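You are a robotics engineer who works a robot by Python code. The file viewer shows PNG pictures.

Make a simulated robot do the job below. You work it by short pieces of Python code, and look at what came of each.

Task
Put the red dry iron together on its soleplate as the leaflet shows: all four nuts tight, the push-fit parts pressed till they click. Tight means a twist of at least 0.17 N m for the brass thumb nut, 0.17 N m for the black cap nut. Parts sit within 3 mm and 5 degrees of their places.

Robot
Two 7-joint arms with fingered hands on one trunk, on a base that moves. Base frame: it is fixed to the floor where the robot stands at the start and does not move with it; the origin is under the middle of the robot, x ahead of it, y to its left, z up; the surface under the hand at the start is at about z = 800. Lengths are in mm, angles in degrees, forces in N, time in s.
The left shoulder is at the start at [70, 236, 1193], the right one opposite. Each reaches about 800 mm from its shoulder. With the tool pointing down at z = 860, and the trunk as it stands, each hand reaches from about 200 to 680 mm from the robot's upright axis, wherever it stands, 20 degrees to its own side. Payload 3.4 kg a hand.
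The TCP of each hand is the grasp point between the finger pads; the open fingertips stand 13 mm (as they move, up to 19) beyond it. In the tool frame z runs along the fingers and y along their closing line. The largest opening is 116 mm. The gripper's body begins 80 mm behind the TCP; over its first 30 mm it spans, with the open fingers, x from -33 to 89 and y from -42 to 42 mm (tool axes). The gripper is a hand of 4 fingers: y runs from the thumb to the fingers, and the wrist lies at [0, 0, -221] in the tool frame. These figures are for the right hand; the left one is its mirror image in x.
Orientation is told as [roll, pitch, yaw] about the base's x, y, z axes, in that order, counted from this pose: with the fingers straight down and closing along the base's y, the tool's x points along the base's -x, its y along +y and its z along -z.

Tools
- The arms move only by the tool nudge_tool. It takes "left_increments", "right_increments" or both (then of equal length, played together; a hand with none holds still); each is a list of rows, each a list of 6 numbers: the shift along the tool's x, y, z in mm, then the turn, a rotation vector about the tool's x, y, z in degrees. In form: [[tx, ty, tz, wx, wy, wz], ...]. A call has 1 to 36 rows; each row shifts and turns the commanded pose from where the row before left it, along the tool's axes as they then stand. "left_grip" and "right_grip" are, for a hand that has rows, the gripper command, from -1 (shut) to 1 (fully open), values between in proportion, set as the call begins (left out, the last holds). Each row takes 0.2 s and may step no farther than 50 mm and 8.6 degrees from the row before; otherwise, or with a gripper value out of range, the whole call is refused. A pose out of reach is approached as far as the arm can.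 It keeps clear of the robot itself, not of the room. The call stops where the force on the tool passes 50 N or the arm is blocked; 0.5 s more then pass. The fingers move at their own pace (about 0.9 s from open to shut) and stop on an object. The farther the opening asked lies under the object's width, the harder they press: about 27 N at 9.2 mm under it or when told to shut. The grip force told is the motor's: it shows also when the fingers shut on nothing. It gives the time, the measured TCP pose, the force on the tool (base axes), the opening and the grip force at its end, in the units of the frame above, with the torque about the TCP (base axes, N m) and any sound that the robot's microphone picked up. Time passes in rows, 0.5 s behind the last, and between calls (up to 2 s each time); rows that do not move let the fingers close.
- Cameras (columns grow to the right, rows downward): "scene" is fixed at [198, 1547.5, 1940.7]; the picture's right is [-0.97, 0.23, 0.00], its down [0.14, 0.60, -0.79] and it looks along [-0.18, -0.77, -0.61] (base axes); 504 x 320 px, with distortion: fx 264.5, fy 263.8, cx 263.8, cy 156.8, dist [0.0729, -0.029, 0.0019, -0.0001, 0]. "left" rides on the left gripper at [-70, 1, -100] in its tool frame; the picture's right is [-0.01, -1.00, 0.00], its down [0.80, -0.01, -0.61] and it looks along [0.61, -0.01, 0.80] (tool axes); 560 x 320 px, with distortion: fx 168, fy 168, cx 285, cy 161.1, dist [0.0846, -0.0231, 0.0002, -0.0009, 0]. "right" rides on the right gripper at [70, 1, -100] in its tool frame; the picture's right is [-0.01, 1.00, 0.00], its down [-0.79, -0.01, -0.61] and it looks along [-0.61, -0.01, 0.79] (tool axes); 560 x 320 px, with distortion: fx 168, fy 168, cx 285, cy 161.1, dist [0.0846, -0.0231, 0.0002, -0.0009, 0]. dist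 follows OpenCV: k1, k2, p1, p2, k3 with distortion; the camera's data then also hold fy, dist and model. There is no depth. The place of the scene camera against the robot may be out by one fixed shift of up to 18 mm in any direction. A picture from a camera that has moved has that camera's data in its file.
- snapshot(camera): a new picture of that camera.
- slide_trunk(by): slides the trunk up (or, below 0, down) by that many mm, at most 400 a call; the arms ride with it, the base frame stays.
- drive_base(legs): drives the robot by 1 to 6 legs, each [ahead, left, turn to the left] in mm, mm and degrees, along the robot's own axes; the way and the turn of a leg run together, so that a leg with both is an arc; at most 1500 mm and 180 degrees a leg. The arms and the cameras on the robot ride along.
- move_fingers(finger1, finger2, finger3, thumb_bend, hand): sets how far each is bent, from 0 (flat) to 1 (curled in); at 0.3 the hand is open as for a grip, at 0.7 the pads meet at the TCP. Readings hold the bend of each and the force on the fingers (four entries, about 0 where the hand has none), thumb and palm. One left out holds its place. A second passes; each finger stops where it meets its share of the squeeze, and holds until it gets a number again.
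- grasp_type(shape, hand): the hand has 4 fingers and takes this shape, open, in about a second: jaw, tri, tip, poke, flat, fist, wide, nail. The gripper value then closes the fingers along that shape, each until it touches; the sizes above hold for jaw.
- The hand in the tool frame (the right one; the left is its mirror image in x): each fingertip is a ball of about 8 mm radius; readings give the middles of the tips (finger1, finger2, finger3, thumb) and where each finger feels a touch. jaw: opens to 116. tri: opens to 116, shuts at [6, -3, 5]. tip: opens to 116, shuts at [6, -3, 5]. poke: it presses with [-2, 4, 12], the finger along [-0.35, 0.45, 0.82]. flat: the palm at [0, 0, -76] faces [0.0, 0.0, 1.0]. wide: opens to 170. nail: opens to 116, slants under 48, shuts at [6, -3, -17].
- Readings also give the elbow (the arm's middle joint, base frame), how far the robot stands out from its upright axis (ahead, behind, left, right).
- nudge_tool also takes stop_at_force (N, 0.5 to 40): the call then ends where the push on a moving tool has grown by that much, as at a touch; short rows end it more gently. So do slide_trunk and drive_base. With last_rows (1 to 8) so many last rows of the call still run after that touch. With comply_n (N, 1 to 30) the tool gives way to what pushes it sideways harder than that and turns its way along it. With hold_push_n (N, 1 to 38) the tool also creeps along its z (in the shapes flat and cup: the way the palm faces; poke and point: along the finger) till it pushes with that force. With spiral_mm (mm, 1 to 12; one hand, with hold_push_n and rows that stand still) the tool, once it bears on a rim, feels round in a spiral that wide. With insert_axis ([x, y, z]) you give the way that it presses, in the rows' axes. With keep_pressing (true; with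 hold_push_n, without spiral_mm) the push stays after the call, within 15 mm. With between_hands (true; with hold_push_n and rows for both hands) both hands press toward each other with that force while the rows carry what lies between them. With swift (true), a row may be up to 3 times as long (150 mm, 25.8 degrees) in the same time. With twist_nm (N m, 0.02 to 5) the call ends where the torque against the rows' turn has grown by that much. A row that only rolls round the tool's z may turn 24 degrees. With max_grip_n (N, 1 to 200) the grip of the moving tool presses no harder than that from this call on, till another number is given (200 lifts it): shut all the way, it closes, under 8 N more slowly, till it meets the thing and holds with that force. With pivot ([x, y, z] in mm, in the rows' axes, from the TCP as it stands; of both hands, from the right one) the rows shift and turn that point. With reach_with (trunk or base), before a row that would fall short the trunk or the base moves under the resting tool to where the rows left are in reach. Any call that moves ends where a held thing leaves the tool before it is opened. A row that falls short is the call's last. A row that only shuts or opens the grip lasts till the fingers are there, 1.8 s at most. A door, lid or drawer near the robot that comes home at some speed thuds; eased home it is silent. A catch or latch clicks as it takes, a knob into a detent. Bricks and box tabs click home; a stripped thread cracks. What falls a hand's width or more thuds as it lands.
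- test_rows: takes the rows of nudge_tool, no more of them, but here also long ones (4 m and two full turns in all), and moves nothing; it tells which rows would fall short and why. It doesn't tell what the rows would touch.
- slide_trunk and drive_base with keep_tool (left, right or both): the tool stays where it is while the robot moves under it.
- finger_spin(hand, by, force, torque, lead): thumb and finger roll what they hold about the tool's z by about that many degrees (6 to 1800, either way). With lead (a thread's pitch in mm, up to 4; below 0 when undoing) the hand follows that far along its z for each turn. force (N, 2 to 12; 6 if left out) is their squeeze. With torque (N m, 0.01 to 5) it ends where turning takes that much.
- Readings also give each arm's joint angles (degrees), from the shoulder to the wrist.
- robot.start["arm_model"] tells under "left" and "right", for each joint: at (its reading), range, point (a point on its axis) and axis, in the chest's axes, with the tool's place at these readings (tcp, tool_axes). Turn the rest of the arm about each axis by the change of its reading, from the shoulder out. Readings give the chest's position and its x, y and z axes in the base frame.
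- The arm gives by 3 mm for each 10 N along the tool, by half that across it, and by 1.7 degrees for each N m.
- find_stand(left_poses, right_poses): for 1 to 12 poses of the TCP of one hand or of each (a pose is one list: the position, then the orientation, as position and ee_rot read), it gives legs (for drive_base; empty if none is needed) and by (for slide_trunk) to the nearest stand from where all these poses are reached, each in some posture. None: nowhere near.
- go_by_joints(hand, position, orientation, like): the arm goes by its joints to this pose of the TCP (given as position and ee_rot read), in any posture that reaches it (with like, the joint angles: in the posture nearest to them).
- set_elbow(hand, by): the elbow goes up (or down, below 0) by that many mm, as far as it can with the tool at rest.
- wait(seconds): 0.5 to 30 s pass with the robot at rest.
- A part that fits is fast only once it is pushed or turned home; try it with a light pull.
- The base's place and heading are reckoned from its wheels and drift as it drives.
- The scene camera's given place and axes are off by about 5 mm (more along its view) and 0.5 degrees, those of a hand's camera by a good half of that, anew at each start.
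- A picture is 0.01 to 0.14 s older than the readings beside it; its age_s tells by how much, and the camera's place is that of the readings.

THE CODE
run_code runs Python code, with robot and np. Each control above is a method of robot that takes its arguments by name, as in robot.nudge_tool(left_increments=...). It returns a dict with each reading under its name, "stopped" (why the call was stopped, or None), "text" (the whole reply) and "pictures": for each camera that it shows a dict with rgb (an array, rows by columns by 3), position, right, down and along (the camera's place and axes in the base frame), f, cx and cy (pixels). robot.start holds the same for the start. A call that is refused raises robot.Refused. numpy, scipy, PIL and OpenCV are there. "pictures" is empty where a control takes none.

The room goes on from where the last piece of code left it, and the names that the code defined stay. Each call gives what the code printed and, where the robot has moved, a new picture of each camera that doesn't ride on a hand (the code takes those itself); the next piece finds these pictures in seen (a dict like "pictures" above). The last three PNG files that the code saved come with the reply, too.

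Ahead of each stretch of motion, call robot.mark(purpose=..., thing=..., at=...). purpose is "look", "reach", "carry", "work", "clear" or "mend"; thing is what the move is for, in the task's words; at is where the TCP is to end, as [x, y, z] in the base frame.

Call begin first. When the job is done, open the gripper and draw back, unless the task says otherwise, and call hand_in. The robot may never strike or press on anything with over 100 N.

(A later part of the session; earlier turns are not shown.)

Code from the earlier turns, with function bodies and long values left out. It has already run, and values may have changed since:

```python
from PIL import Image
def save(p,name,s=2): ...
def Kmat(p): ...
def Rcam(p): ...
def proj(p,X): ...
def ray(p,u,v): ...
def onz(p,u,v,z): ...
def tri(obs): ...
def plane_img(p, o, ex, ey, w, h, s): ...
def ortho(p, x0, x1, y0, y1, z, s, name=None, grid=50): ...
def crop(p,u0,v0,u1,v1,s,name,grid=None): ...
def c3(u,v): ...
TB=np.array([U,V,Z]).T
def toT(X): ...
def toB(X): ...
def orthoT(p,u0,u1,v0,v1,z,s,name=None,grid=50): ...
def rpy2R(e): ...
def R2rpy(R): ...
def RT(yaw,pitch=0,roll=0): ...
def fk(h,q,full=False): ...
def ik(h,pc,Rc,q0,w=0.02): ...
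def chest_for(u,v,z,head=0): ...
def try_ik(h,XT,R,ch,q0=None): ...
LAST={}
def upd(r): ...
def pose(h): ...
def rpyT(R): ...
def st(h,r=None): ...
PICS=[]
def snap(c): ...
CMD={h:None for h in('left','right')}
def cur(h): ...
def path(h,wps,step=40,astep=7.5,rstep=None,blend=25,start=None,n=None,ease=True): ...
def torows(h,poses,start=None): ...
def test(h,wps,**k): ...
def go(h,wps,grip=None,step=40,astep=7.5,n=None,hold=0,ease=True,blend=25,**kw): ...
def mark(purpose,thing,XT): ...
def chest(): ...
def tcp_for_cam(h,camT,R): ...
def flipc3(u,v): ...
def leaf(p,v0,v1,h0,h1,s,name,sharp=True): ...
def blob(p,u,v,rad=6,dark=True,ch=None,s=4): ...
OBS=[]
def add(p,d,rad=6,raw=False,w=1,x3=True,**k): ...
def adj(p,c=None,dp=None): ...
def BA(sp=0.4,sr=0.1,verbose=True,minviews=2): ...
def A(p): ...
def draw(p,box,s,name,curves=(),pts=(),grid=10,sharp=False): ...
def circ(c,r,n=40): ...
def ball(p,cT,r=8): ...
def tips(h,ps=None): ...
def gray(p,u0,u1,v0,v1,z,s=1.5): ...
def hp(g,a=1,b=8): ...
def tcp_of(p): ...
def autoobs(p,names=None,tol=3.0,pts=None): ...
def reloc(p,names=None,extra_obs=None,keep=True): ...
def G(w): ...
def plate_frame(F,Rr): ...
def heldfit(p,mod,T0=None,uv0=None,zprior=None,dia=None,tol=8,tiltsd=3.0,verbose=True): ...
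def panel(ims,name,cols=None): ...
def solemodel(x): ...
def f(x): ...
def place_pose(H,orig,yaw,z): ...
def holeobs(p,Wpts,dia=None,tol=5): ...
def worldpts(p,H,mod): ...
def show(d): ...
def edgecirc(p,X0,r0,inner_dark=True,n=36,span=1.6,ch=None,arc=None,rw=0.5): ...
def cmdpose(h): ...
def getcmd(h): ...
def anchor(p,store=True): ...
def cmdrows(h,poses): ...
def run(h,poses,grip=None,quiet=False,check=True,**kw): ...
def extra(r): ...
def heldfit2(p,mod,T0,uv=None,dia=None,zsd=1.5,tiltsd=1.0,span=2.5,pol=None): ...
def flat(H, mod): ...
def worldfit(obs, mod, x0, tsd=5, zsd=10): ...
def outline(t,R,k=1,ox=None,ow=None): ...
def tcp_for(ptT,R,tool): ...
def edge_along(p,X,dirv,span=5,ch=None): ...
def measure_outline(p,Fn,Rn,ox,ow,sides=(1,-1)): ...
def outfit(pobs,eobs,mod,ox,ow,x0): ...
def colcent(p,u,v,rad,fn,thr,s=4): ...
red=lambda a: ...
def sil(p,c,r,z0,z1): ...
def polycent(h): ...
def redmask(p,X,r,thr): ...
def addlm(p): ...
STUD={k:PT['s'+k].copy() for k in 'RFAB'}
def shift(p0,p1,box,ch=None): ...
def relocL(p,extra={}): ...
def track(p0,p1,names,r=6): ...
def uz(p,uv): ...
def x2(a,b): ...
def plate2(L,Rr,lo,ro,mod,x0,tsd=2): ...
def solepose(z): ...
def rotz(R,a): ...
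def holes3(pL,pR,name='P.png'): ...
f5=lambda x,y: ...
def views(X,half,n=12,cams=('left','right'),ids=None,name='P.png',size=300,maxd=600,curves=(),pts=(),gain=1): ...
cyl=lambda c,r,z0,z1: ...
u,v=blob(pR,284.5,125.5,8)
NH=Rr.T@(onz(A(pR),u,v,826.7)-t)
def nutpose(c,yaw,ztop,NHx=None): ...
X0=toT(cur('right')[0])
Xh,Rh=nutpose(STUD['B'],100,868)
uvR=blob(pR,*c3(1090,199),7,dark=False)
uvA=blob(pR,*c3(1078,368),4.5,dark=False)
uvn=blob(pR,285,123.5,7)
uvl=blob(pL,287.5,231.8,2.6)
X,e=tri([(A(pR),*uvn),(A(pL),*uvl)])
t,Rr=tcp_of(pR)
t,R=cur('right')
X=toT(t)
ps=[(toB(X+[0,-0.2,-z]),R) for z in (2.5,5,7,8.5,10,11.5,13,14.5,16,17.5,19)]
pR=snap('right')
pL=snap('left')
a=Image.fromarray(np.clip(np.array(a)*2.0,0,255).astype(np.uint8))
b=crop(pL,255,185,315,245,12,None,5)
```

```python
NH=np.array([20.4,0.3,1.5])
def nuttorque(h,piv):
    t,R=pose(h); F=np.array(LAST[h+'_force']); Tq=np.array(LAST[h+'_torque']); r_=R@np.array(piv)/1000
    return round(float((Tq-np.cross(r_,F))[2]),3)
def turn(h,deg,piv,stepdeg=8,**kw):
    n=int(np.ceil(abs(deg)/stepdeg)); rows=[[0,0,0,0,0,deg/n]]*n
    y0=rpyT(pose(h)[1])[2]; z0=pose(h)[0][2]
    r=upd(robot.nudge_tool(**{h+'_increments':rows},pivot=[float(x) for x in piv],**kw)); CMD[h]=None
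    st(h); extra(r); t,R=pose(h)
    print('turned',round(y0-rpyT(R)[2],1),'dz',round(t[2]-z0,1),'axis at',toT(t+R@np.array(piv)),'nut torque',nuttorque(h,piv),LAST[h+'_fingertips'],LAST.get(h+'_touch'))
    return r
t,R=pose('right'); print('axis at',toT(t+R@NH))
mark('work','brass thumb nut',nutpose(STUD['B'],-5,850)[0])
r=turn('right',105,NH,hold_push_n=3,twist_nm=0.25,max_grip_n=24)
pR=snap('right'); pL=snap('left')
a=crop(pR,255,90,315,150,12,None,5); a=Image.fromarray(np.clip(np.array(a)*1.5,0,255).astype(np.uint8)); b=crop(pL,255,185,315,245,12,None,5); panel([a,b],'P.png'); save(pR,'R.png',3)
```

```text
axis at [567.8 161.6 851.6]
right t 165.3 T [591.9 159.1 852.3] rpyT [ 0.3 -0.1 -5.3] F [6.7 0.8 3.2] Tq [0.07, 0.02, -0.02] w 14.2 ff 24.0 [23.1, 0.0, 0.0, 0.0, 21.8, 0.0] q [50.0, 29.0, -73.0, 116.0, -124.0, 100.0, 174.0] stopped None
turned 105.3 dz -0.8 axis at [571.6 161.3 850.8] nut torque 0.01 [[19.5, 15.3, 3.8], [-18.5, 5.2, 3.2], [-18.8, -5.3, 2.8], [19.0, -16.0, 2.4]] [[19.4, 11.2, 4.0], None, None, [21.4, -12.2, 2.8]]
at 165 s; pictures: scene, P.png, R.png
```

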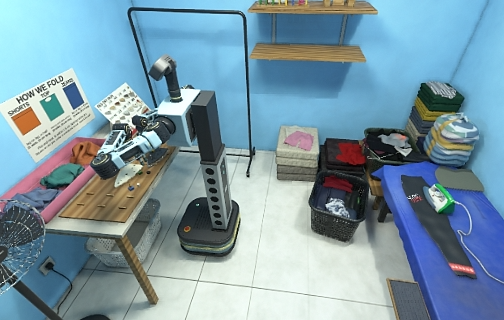

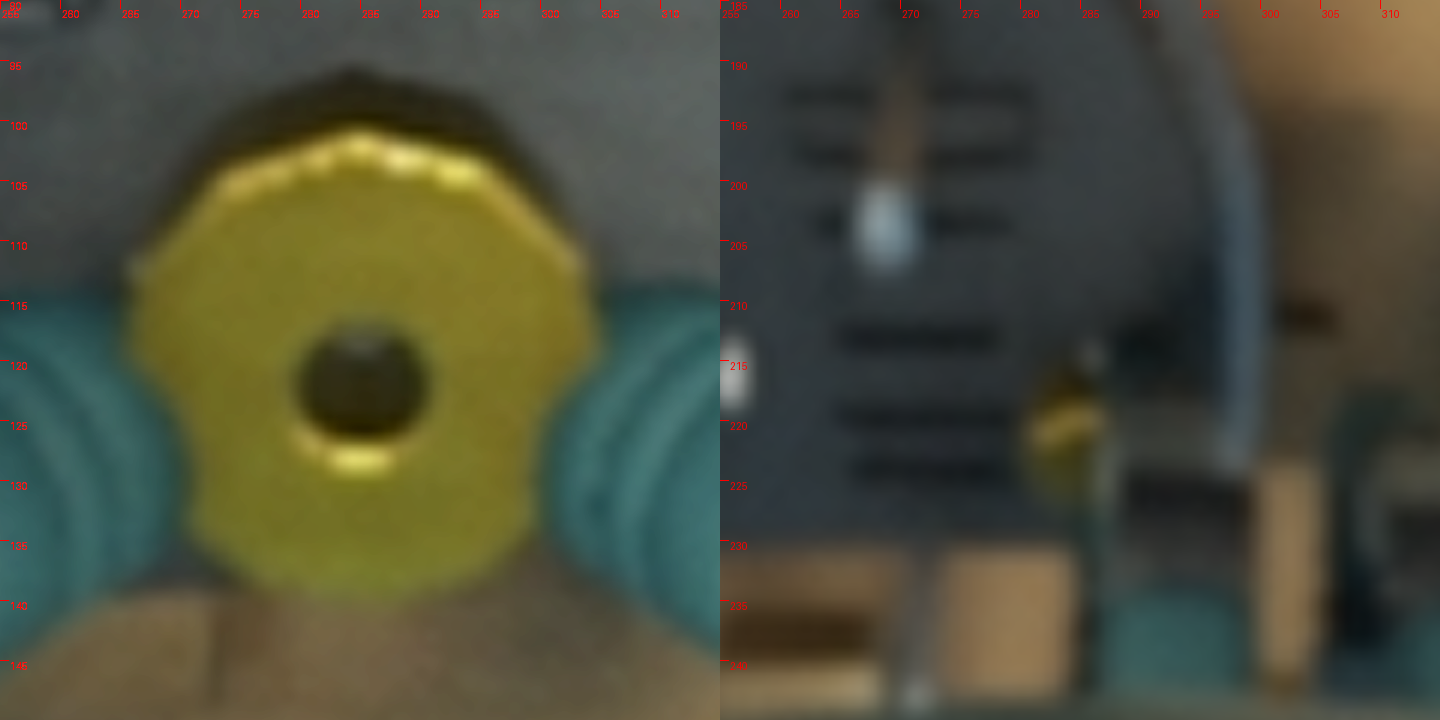

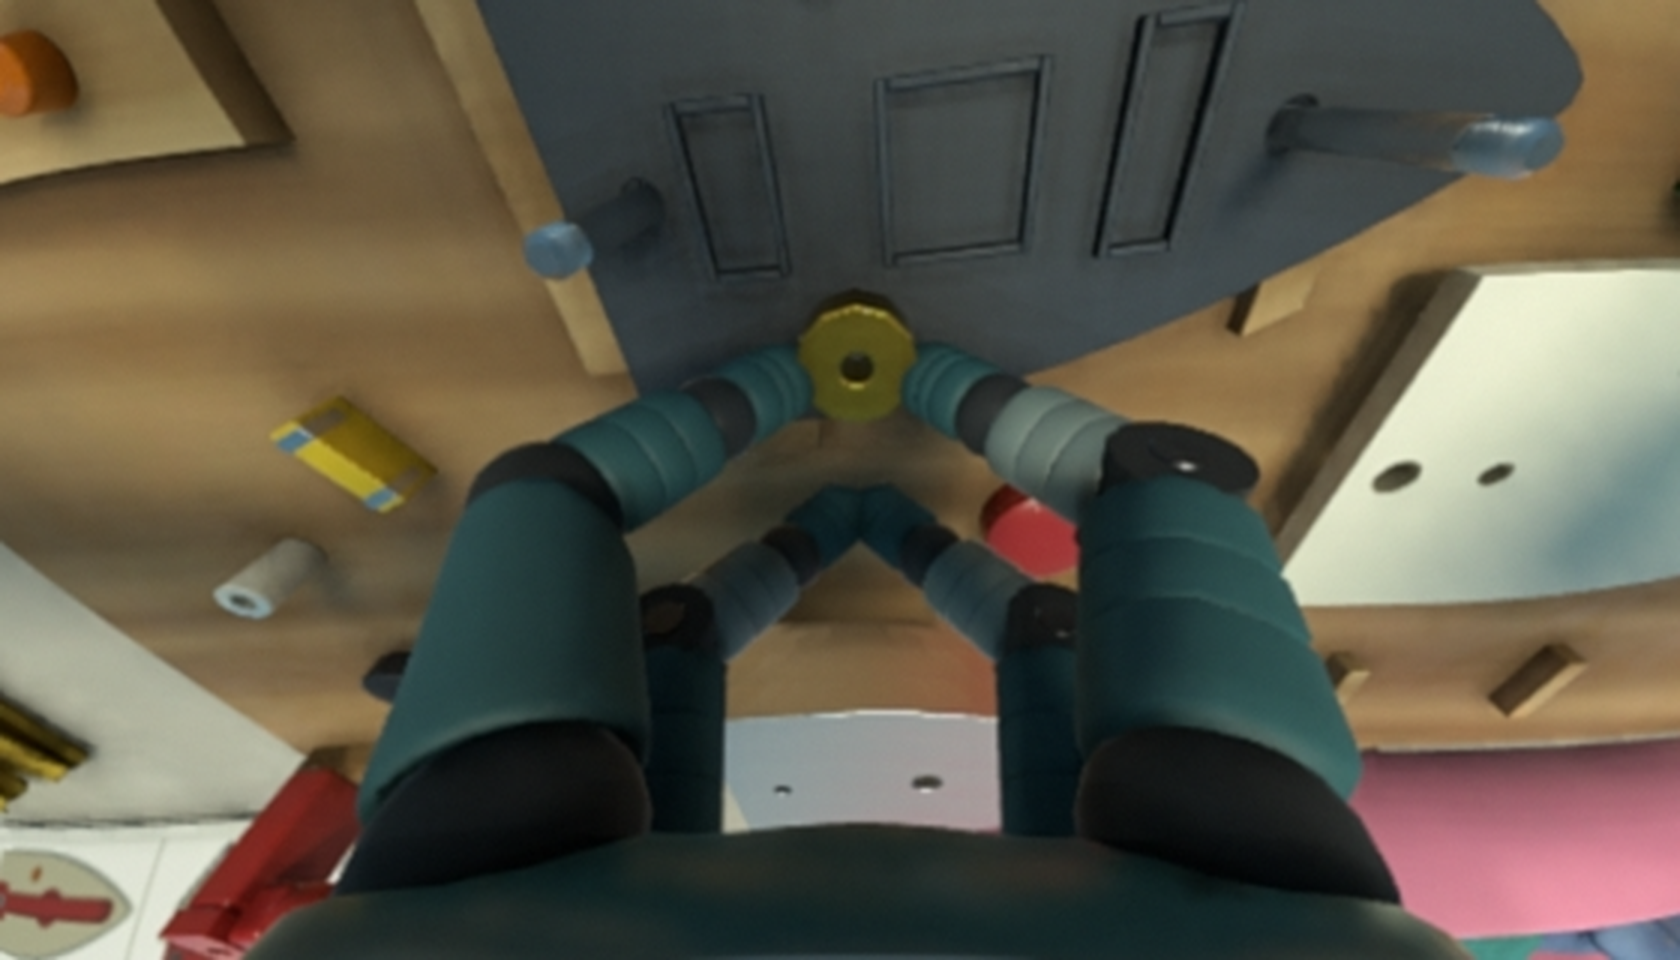

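```python
def nutintool(p,z=1.5,guess=(285,123),rad=8):
    t,Rr=tcp_of(p); uv=blob(p,*guess,rad); d=ray(A(p),*uv); o=Rr.T@(A(p)['position']-t); dd=Rr.T@d
    return o+dd*(z-o[2])/dd[2]
print(nutintool(pR))
def back(h,deg,piv,w=33,shift=(0,0,0),**kw):
    n=int(np.ceil(abs(deg)/14)); rows=[[0]*6]+[[0,0,0,0,0,-deg/n]]*n
    rows=[list(map(float,x)) for x in rows]
    rows[0][:3]=[float(x) for x in shift]
    r=upd(robot.nudge_tool(**{h+'_increments':rows,h+'_grip':G(w)},pivot=[float(x) for x in piv],**kw)); CMD[h]=None
    st(h); extra(r); return r
try:
    r=back('right',117,[19.8,0.3,0],stop_at_force=14)
except robot.Refused as e: print('refused',e)
pR=snap('right'); print(nutintool(pR),LAST['right_fingertips']); crop(pR,220,70,350,190,8,'R.png',10)
```

```text
[21.9  0.5  1.5]
refused row 2 steps farther than a row can; nothing moved
[22.   0.5  1.5] [[19.5, 15.3, 3.8], [-18.5, 5.2, 3.2], [-18.8, -5.3, 2.8], [19.0, -16.0, 2.4]]
at 165 s; pictures: scene, R.png
```

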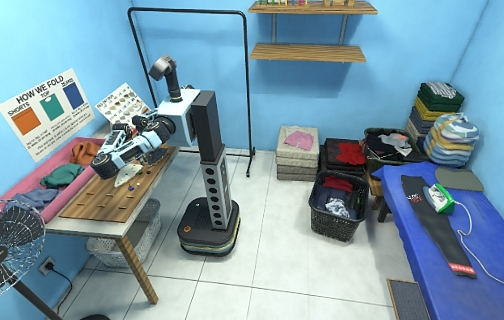

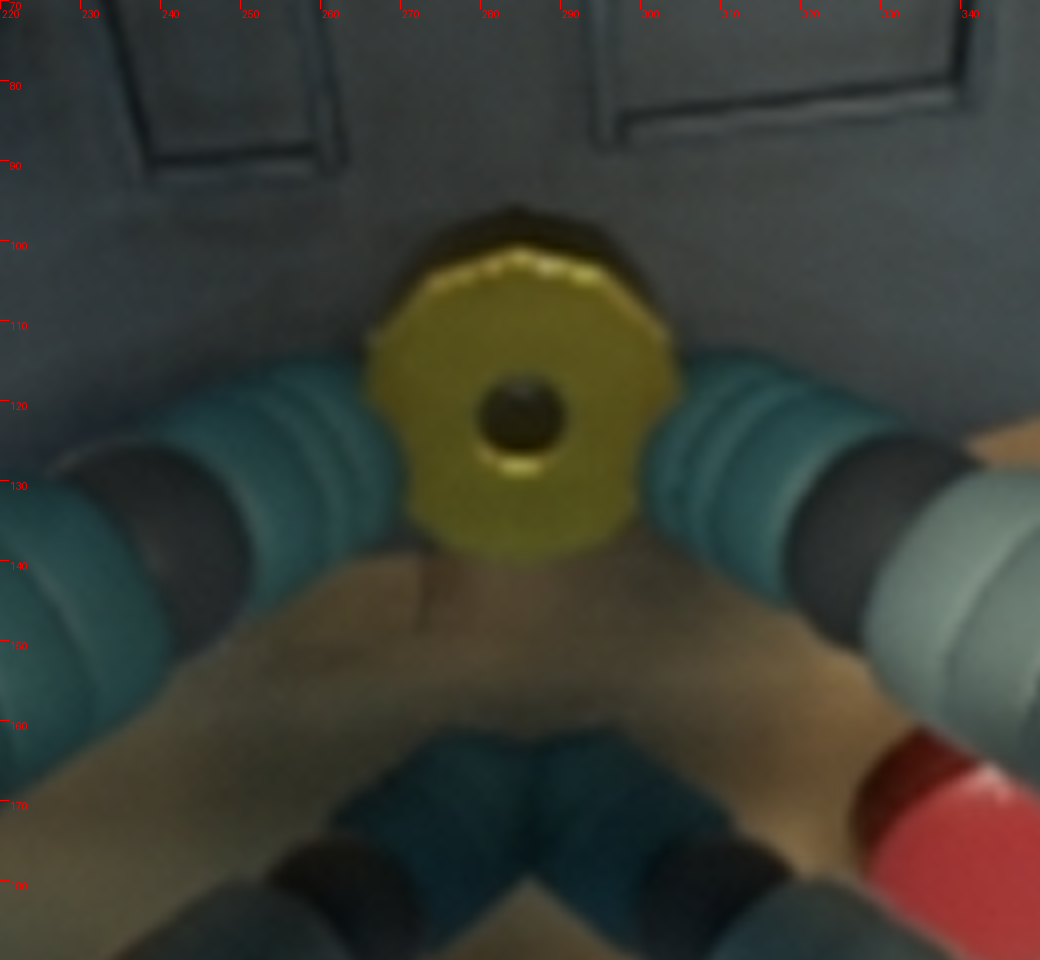

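```python
def back(h,deg,piv,w=33,shift=(0,0,0),**kw):
    n=int(np.ceil(abs(deg)/8.5)); rows=[[0.]*6]+[[0,0,0,0,0,-deg/n] for k in range(n)]
    for k in (1,2,3): rows[-k][:3]=[float(x)/3 for x in shift]
    r=upd(robot.nudge_tool(**{h+'_increments':rows,h+'_grip':G(w)},pivot=[float(x) for x in piv],**kw)); CMD[h]=None
    st(h); extra(r); return r
r=back('right',117,[20.4,0.3,0],shift=(0.8,0,0.5))
pR=snap('right'); print(nutintool(pR),LAST['right_fingertips']); crop(pR,220,70,350,190,8,'R.png',10)
```

```text
right t 170.5 T [561.3 181.2 850.8] rpyT [  0.2  -0.2 111.8] F [-0.3  2.   1.5] Tq [0.04, 0.04, -0.11] w 33.3 ff 0.0 [2.4, 0.8, 0.1, 0.1, 0.1, 0.1] q [64.0, 27.0, -89.0, 119.0, -116.0, 91.0, 69.0] stopped None
[19.5  0.5  1.5] [[18.8, 24.2, 4.7], [-18.7, 24.3, 4.9], [-18.9, -23.6, 5.0], [18.1, -25.8, 4.2]]
at 170 s; pictures: scene, R.png
```

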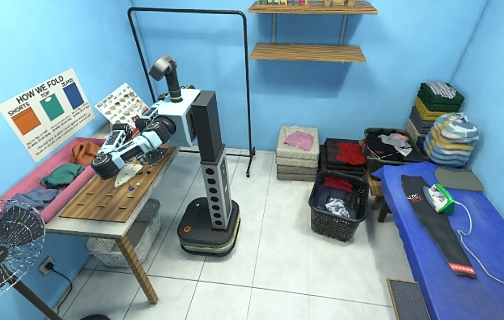

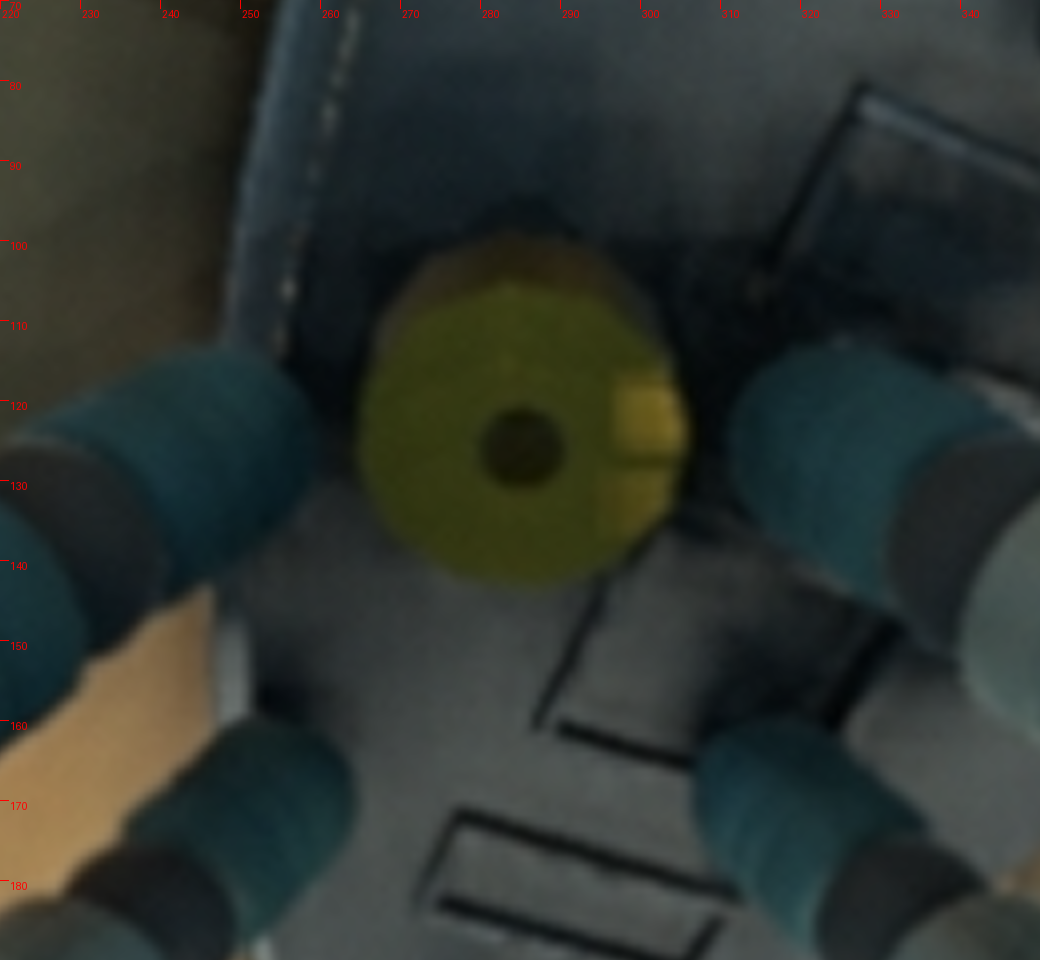

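```python
t,R=pose('right'); print(LAST['right_touch'],[None if x is None else toT(t+R@np.array(x)) for x in LAST['right_touch']])
c,rr=edgecirc(pR,toT(tcp_of(pR)[0]+tcp_of(pR)[1]@nutintool(pR)),3.4,inner_dark=True,span=1.5,rw=0.05); print(c,rr)
```

```text
[[23.5, 28.2, 11.9], [-23.2, 26.9, 11.9], None, None] [array([543.8, 149. , 838.9]), array([527.7, 192.8, 839.1]), None, None]
[568.2 163.  850.1] 3.38
at 170 s; pictures: none, as the robot has not moved
```

```python
pL=snap('left'); relocL(pL)
uvn=blob(pR,285,126,8); uvl=blob(pL,287.3,223.5,2.6)
X,e=tri([(A(pR),*uvn),(A(pL),*uvl)]); t,Rr=tcp_of(pR); print('nut top',toT(X),e,'tool',Rr.T@(X-t),toT(t))
c=toT(X)
a=draw(A(pR),np.array([255,90,315,150]),12,None,cyl(c,12.4,c[2]-11,c[2]),grid=5); a=Image.fromarray(np.clip(np.array(a)*3.0,0,255).astype(np.uint8))
b=draw(A(pL),np.array([267,203,307,243]),18,None,cyl(c,12.4,835,c[2]),grid=5); b=Image.fromarray(np.clip(np.array(b)*2.0,0,255).astype(np.uint8)); panel([a,b],'P.png')
```

```text
reloc 116 [-0.   0.6 -0.7] [0.11, -0.01, 0.02] {'dial': 0.3}
nut top [569.5 162.  852.4] [array([-1.4, -0.4]), array([-0.5,  0.1])] tool [20.9 -0.4 -0.9] [561.4 181.3 851.6]
at 170 s; pictures: P.png
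```

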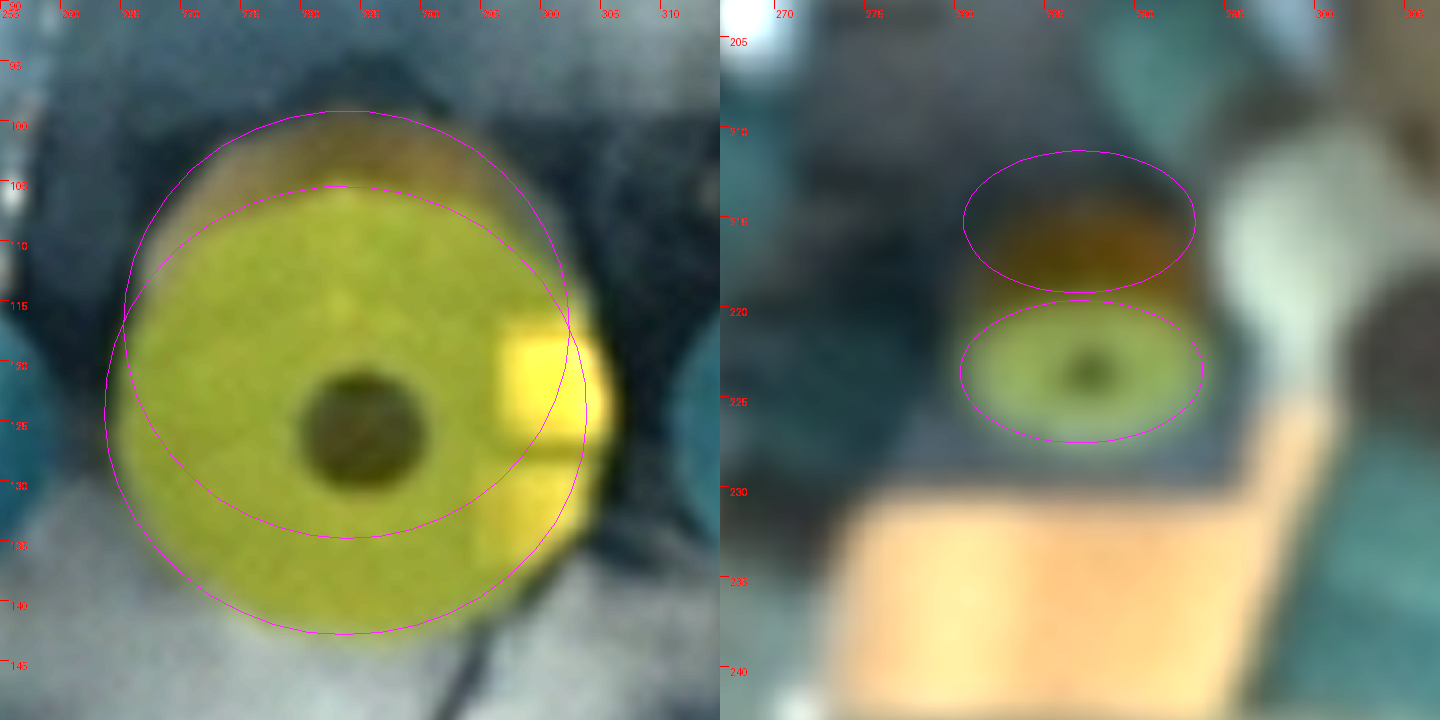

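```python
def stroke(h,deg,piv,shift=(0,0,0),stepdeg=8.4,grip_n=20,push=2,twist=0.25,wait=2):
    n=int(np.ceil(abs(deg)/stepdeg)); rows=[[0.]*6 for k in range(wait)]+[[0,0,0,0,0,deg/n] for k in range(n)]
    rows[0][:3]=[float(x) for x in shift]
    y0=rpyT(pose(h)[1])[2]; z0=pose(h)[0][2]; kw={}
    if push: kw['hold_push_n']=push
    if twist: kw['twist_nm']=twist
    r=upd(robot.nudge_tool(**{h+'_increments':rows,h+'_grip':-1},pivot=[float(x) for x in piv],max_grip_n=grip_n,**kw)); CMD[h]=None
    st(h); extra(r); t,R=pose(h)
    print('turned',round((y0-rpyT(R)[2]+90)%360-90,1),'dz',round(t[2]-z0,1),'axis at',toT(t+R@np.array(piv)),'nut torque',nuttorque(h,piv),LAST[h+'_fingertips'],LAST.get(h+'_touch'))
    return r
r=stroke('right',108,[19.6,0.3,0],shift=(1.2,0,-1.8),wait=3)
pR=snap('right'); print(nutintool(pR,0)); crop(pR,220,70,350,190,8,'R.png',10)
```

```text
right t 174.3 T [587.5 162.4 850. ] rpyT [ 0.1 -0.2  3.9] F [-4.3  1.9  1.4] Tq [0.03, 0.04, 0.0] w 11.9 ff 20.8 [19.2, 0.1, 0.1, 0.0, 17.3, 0.0] q [49.0, 28.0, -73.0, 116.0, -124.0, 100.0, 165.0] stopped None
turned 107.9 dz -0.8 axis at [567.9 161.3 849.9] nut torque 0.042 [[19.2, 15.3, 3.1], [-19.1, 3.9, 3.0], [-18.5, -2.4, 4.5], [18.6, -15.2, 3.1]] [[19.4, 12.1, 2.4], None, None, [17.7, -11.0, 3.5]]
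[16.3  1.3  0. ]
at 174 s; pictures: scene, R.png
```

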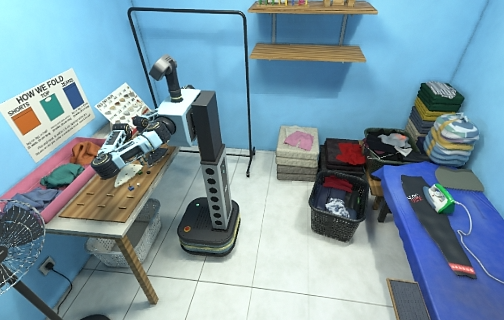

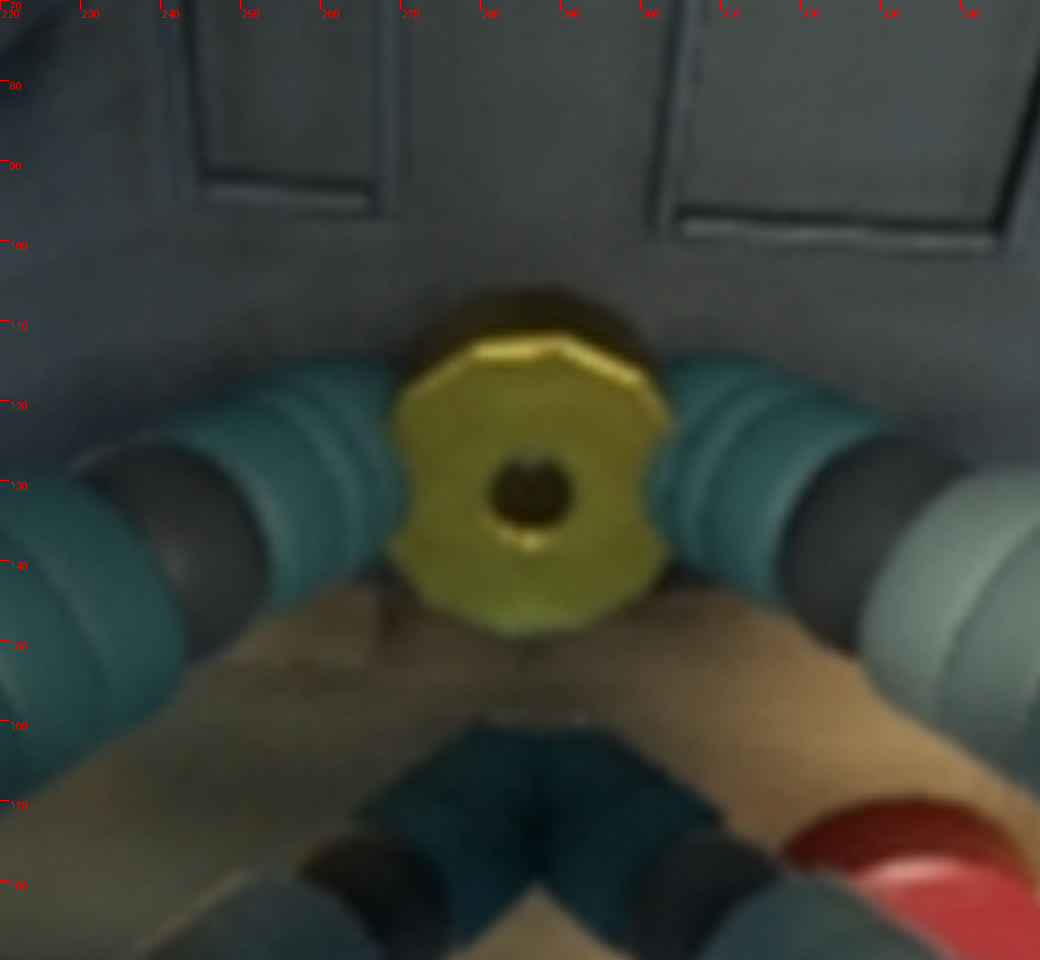

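```python
def back(h,deg,piv,w=33,shift=(0,0,0),up=0,**kw):
    n=int(np.ceil(abs(deg)/8.5)); rows=[[0.]*6]+[[0,0,0,0,0,-deg/n] for k in range(n)]
    for k in (1,2,3): rows[-k][:3]=[float(x)/3 for x in shift]
    rows[1][2]-=up
    r=upd(robot.nudge_tool(**{h+'_increments':rows,h+'_grip':G(w)},pivot=[float(x) for x in piv],**kw)); CMD[h]=None
    st(h); extra(r); return r
r=back('right',108,[18.2,0.8,0],shift=(-1.0,0,0),up=2.5)
pR=snap('right'); n_=nutintool(pR,0.5); print(n_,LAST['right_fingertips'],LAST.get('right_touch')); crop(pR,220,70,350,190,8,'R.png',10)
```

```text
right t 179.2 T [563.  181.5 851.5] rpyT [  0.3  -0.1 111.9] F [-1.   3.6  0.4] Tq [0.03, 0.03, -0.1] w 33.0 ff 0.1 [3.3, 0.1, 0.1, 0.0, 0.0, 0.0] q [63.0, 27.0, -88.0, 118.0, -116.0, 92.0, 68.0] stopped None
[19.4  2.8  0.5] [[18.9, 24.3, 3.9], [-19.7, 24.8, 4.2], [-19.2, -23.8, 5.0], [19.8, -23.2, 4.6]] [[23.1, 26.9, 13.0], None, None, None]
at 179 s; pictures: scene, R.png
```

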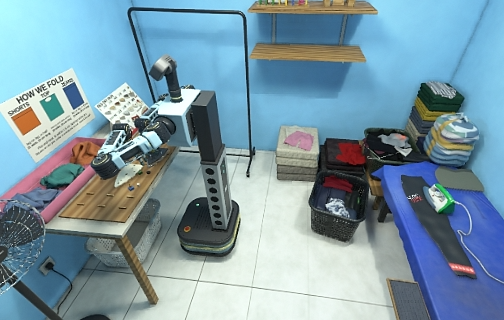

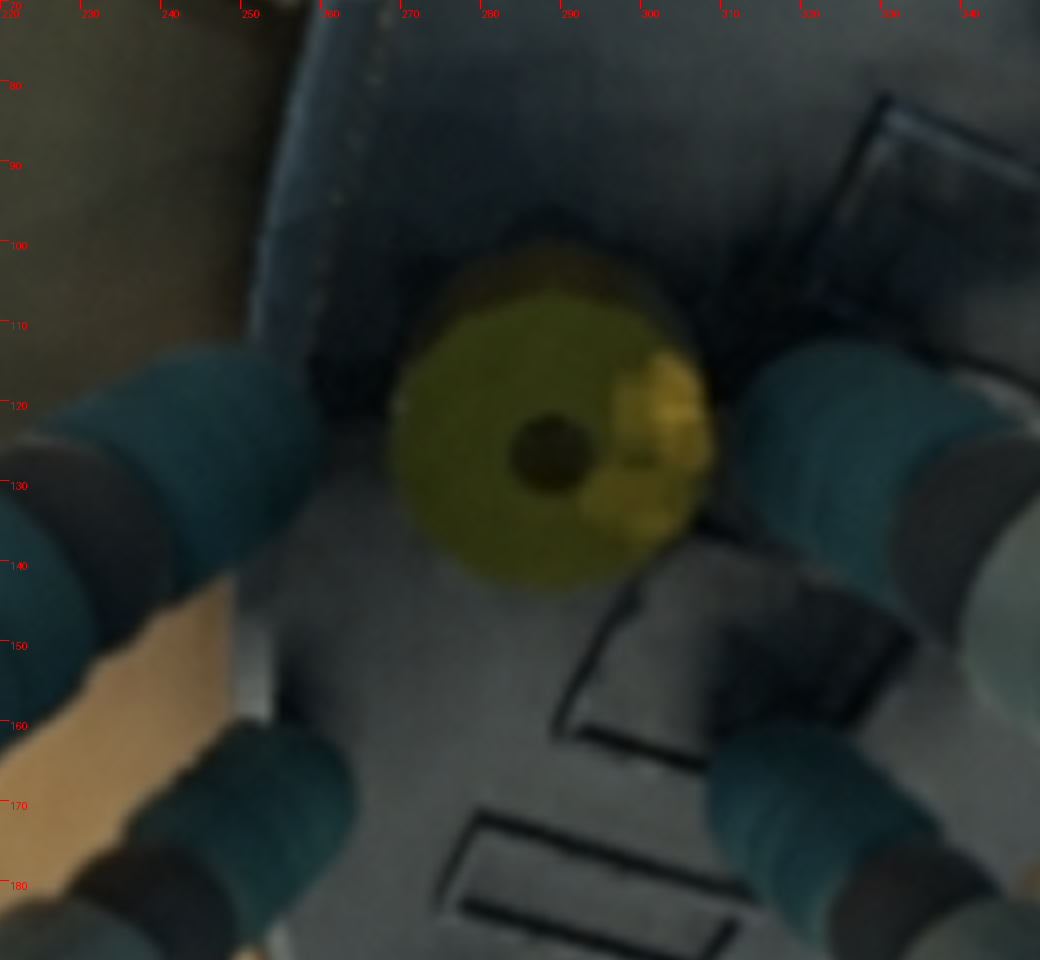

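```python
r=stroke('right',108,[19.6,0.4,0],shift=(0.0,2.3,-1.5),wait=3,push=1.5)
pR=snap('right'); print(nutintool(pR,0,guess=(285,127))); crop(pR,220,70,350,190,8,'R.png',10)
```

```text
right t 183.1 T [587.  161.6 850.7] rpyT [0.2 0.4 4. ] F [0.  1.9 1.5] Tq [0.03, 0.04, -0.01] w 15.7 ff 20.1 [18.3, 0.1, 0.0, 0.1, 15.9, 0.0] q [48.0, 28.0, -72.0, 116.0, -124.0, 101.0, 164.0] stopped None
turned 107.9 dz -0.8 axis at [567.4 160.7 850.8] nut torque 0.028 [[18.8, 16.8, 3.4], [-18.3, 6.1, 3.7], [-18.7, -3.3, 4.0], [18.1, -17.7, 3.1]] [[19.3, 12.4, 3.3], None, None, [18.2, -11.8, 3.1]]
[17.7  1.1  0. ]
at 183 s; pictures: scene, R.png
```

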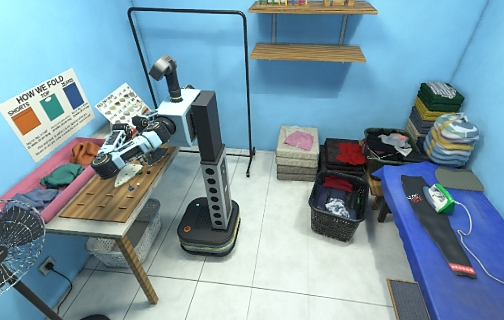

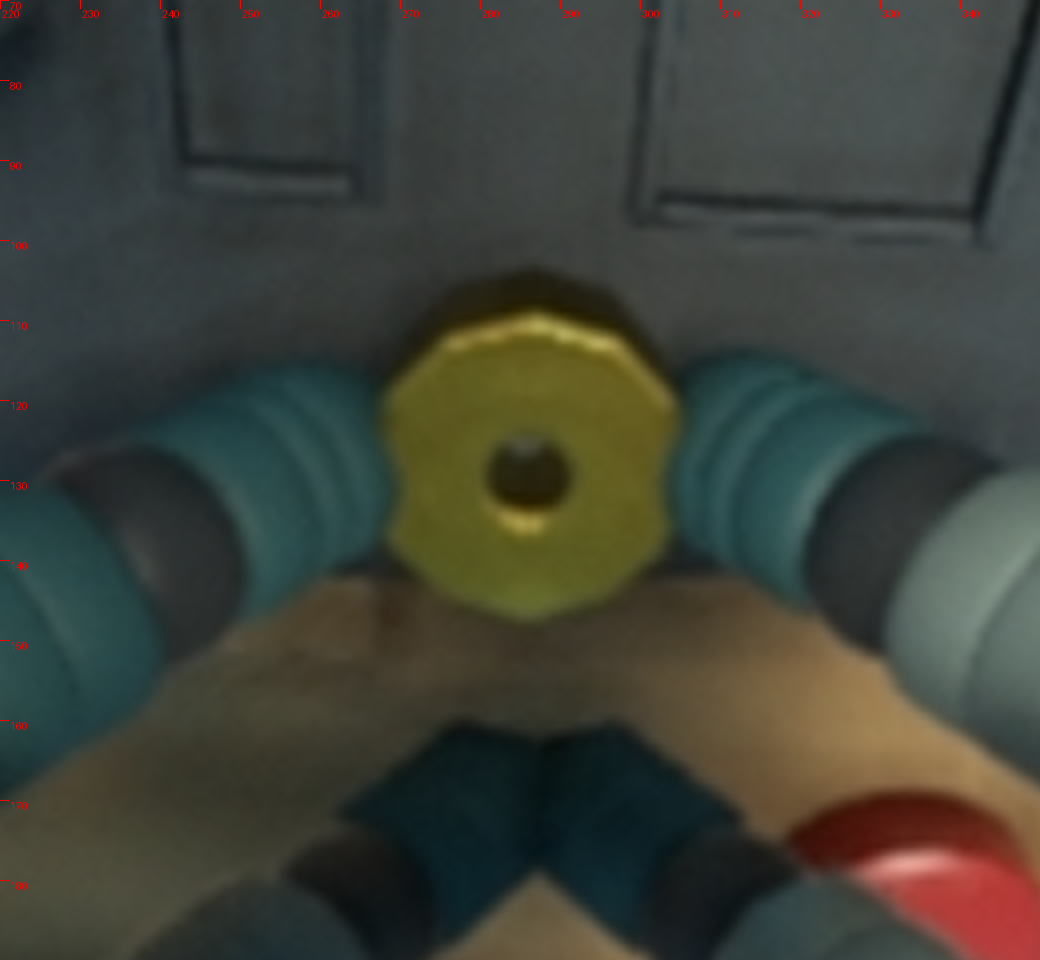

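```python
def holeL(pL,guess):
    relocL(pL); uv=blob(pL,*guess,2.6); return uv
def zfromL(pL,c,guess):
    uv=holeL(pL,guess); d=ray(A(pL),*uv); o=toT(A(pL)['position']); dT=TB.T@d
    s=(c[1]-o[1])/dT[1]; return round(float((o+s*dT)[2]),2), np.round(uv,2)
print('earlier',zfromL(PICS[116],(568.4,162),(287.3,223.5)))
def cycle(h,deg,yaw_end_piv=(18.6,0.8),ztcp=853.2,ztop=851,**kw):
    up=ztcp-pose(h)[0][2]
    back(h,deg,[*yaw_end_piv,0],shift=(-0.6,1.0,0),up=up)
    p=snap(h); zt=toT(tcp_of(p)[0])[2]-ztop; n_=nutintool(p,zt,guess=(285,125)); print('nut in tool',n_,LAST.get(h+'_touch'))
    pl=snap('left'); print('height',zfromL(pl,(568.4,162),(287.3,223.3)))
    assert abs(n_[0]-19.3)<4 and abs(n_[1])<4
    return stroke(h,deg,[19.6,0.4,0],shift=(n_[0]-19.6,n_[1]-0.4,pose(h)[0][2]-852.3),wait=3,push=1.5,**kw)
for k in range(2):
    r=cycle('right',104)
    if r['stopped']: break
pR=snap('right'); crop(pR,220,70,350,190,8,'R.png',10)
```

```text
reloc 116 [-0.   0.6 -0.7] [0.1, -0.01, 0.01] {'dial': 0.3}
earlier (852.34, array([287.5, 223.7]))
right t 187.2 T [563.  180.4 852.7] rpyT [  0.1   0.1 108.1] F [-0.1  0.4  0.8] Tq [-0.01, 0.04, 0.01] w 35.0 ff 0.0 [0.0, 0.1, 0.1, 0.0, 0.0, 0.0] q [62.0, 27.0, -87.0, 118.0, -117.0, 93.0, 72.0] stopped None
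nut in tool [19.2  1.   1.4] [[19.3, 12.4, 3.3], None, None, [18.2, -11.8, 3.1]]
reloc 121 [ 0.9  0.4 -0.1] [0.01, -0.05, 0.06] {'dial': 0.2}
height (851.68, array([287.5, 223.4]))
right t 191.6 T [588.6 162.  850.4] rpyT [0.2 0.2 3.9] F [3.2 1.8 0.1] Tq [0.04, -0.0, -0.03] w 14.0 ff 19.5 [19.0, 0.0, 0.0, 0.0, 17.6, 0.0] q [47.0, 28.0, -71.0, 116.0, -125.0, 102.0, 164.0] stopped None
turned 104.2 dz -2.3 axis at [569.1 161.1 850.5] nut torque 0.003 [[19.4, 15.0, 3.4], [-18.4, 7.1, 3.2], [-18.8, -3.7, 4.0], [19.2, -17.0, 3.8]] [[18.3, 10.6, 3.4], None, None, [18.6, -11.7, 3.2]]
right t 195.7 T [564.6 181.1 854.2] rpyT [  0.1   0.1 107.9] F [-0.6  0.1 -0.5] Tq [-0.01, -0.01, 0.02] w 32.1 ff 0.0 [0.1, 0.1, 0.1, 0.0, 0.0, 0.0] q [61.0, 27.0, -86.0, 119.0, -117.0, 94.0, 72.0] stopped None
nut in tool [19.6  1.1  1.7] [[18.3, 10.6, 3.4], None, None, [18.6, -11.7, 3.2]]
reloc 123 [ 0.9  0.4 -0.1] [0.01, -0.05, 0.06] {'dial': 0.2}
height (851.85, array([287.4, 223.5]))
right t 199.6 T [588.5 164.1 851.6] rpyT [-0.1  0.2  4.2] F [1.  2.1 1.4] Tq [0.07, 0.03, -0.03] w 14.9 ff 18.5 [13.7, 0.0, 0.0, 0.1, 11.7, 0.0] q [46.0, 27.0, -70.0, 116.0, -126.0, 103.0, 164.0] stopped None
turned 103.7 dz -2.6 axis at [568.9 163.1 851.7] nut torque 0.01 [[19.6, 16.0, 3.9], [-18.9, 6.9, 3.6], [-19.4, -3.1, 4.5], [19.1, -17.6, 3.5]] [[18.7, 11.4, 4.4], None, None, [18.8, -11.3, 3.1]]
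at 200 s; pictures: scene, R.png
```

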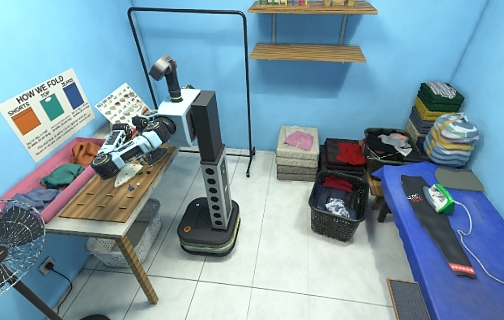

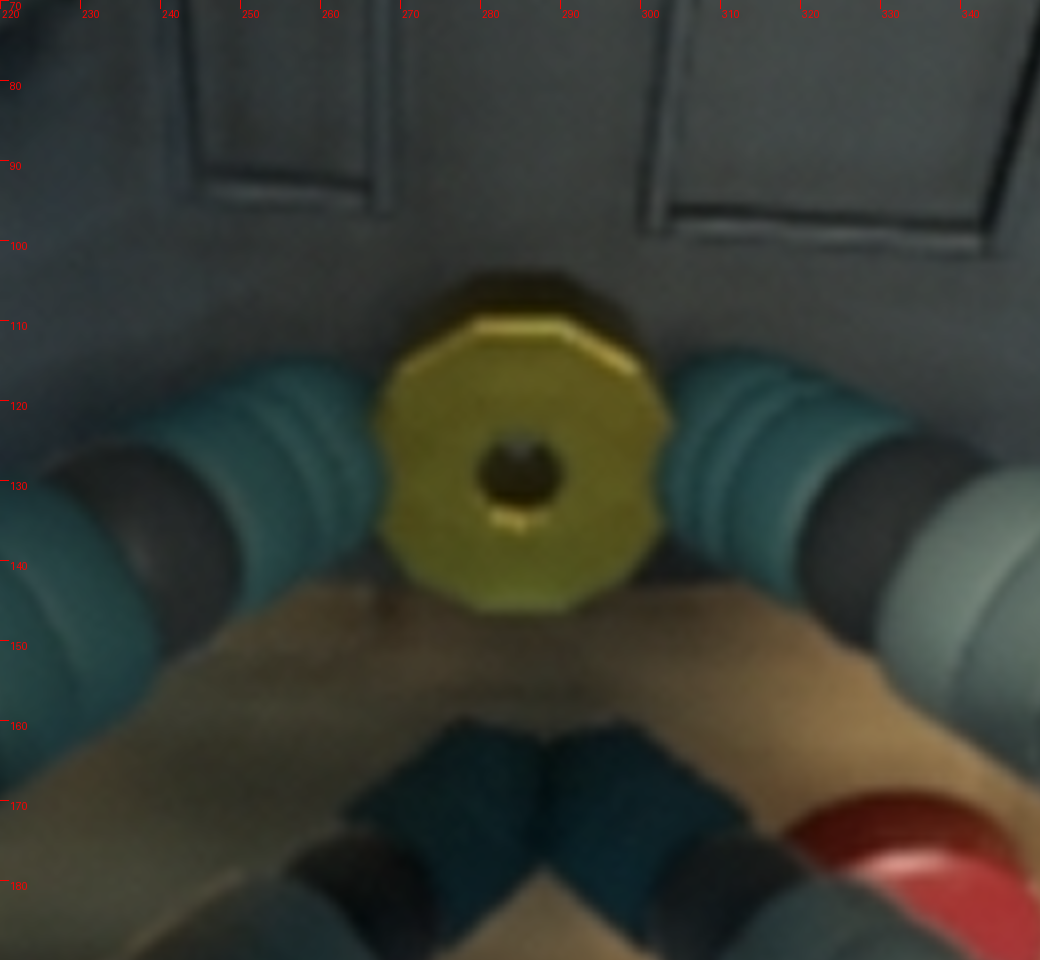

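```python
r=upd(robot.nudge_tool(right_increments=[[0,0,-1.0,0,0,0],[0,0,-1.0,0,0,0],[0]*6,[0]*6],stop_at_force=5)); CMD['right']=None
st('right'); extra(r); print(LAST['right_mean force'],LAST['right_fingertips'],LAST['right_touch'])
pR2=snap('right'); panel([crop(pR,250,90,320,160,10,None,10),crop(pR2,250,90,320,160,10,None,10)],'R.png')
```

```text
right t 200.5 T [588.3 163.9 851.7] rpyT [-0.1  0.1  4.2] F [ 1.2  3.3 -0.2] Tq [0.07, 0.02, -0.03] w 15.0 ff 20.1 [18.7, 0.1, 0.0, 0.0, 16.3, 0.1] q [46.0, 27.0, -70.0, 116.0, -126.0, 103.0, 164.0] stopped None
[2.73, 1.01, -0.13] [[19.6, 16.0, 3.9], [-18.9, 6.9, 3.6], [-19.4, -3.1, 4.5], [18.0, -16.9, 2.6]] [[17.4, 11.3, 3.8], None, None, [18.8, -12.0, 3.7]]
at 201 s; pictures: scene, R.png
```

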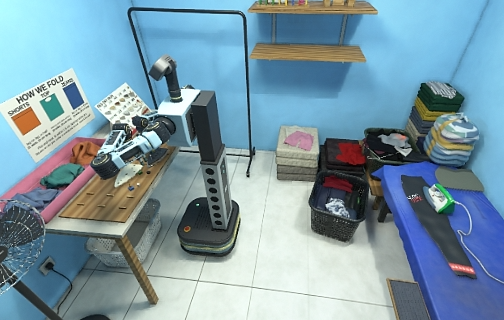

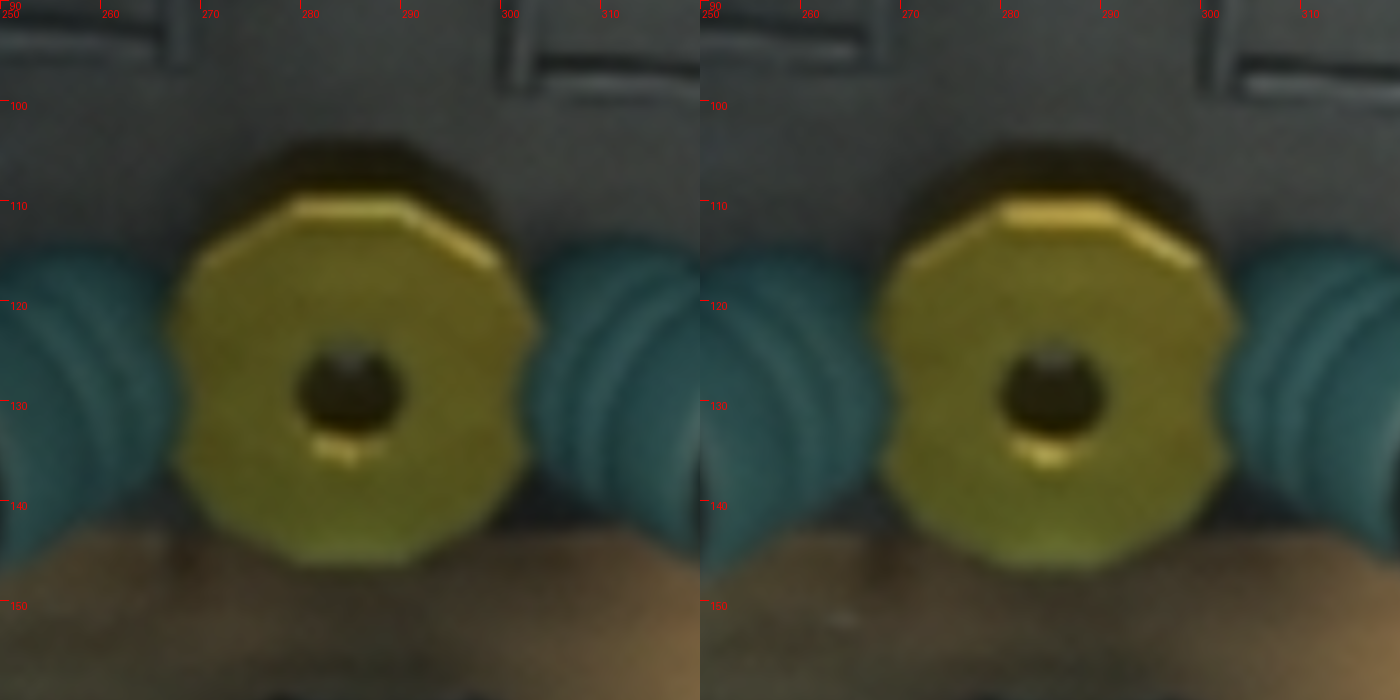

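```python
r=upd(robot.nudge_tool(right_increments=[[0,0,-1.0,0,0,0]]*3+[[0]*6,[0]*6],stop_at_force=4)); CMD['right']=None
st('right'); extra(r); print(LAST['right_mean force'],LAST['right_fingertips'],LAST['right_touch'])
pR3=snap('right'); panel([crop(pR2,250,80,320,160,10,None,10),crop(pR3,250,80,320,160,10,None,10)],'R.png')
```

```text
right t 201.8 T [588.4 164.  851.8] rpyT [-0.1  0.1  4.2] F [0.8 2.3 0.5] Tq [0.03, -0.03, -0.03] w 15.0 ff 20.5 [18.5, 0.0, 0.1, 0.1, 16.2, 0.0] q [46.0, 27.0, -70.0, 116.0, -126.0, 103.0, 164.0] stopped stopped in row 4 (right hand): the force on the tool changed by as much as was asked; the commanded pose now lies on the row's line, as far along as the tool got
[2.73, 1.01, -0.13] [[19.6, 16.0, 3.9], [-18.9, 6.9, 3.6], [-19.4, -3.1, 4.5], [18.0, -16.9, 2.6]] [[18.5, 11.5, 4.5], None, None, [19.1, -12.7, 2.6]]
at 202 s; pictures: scene, R.png
```

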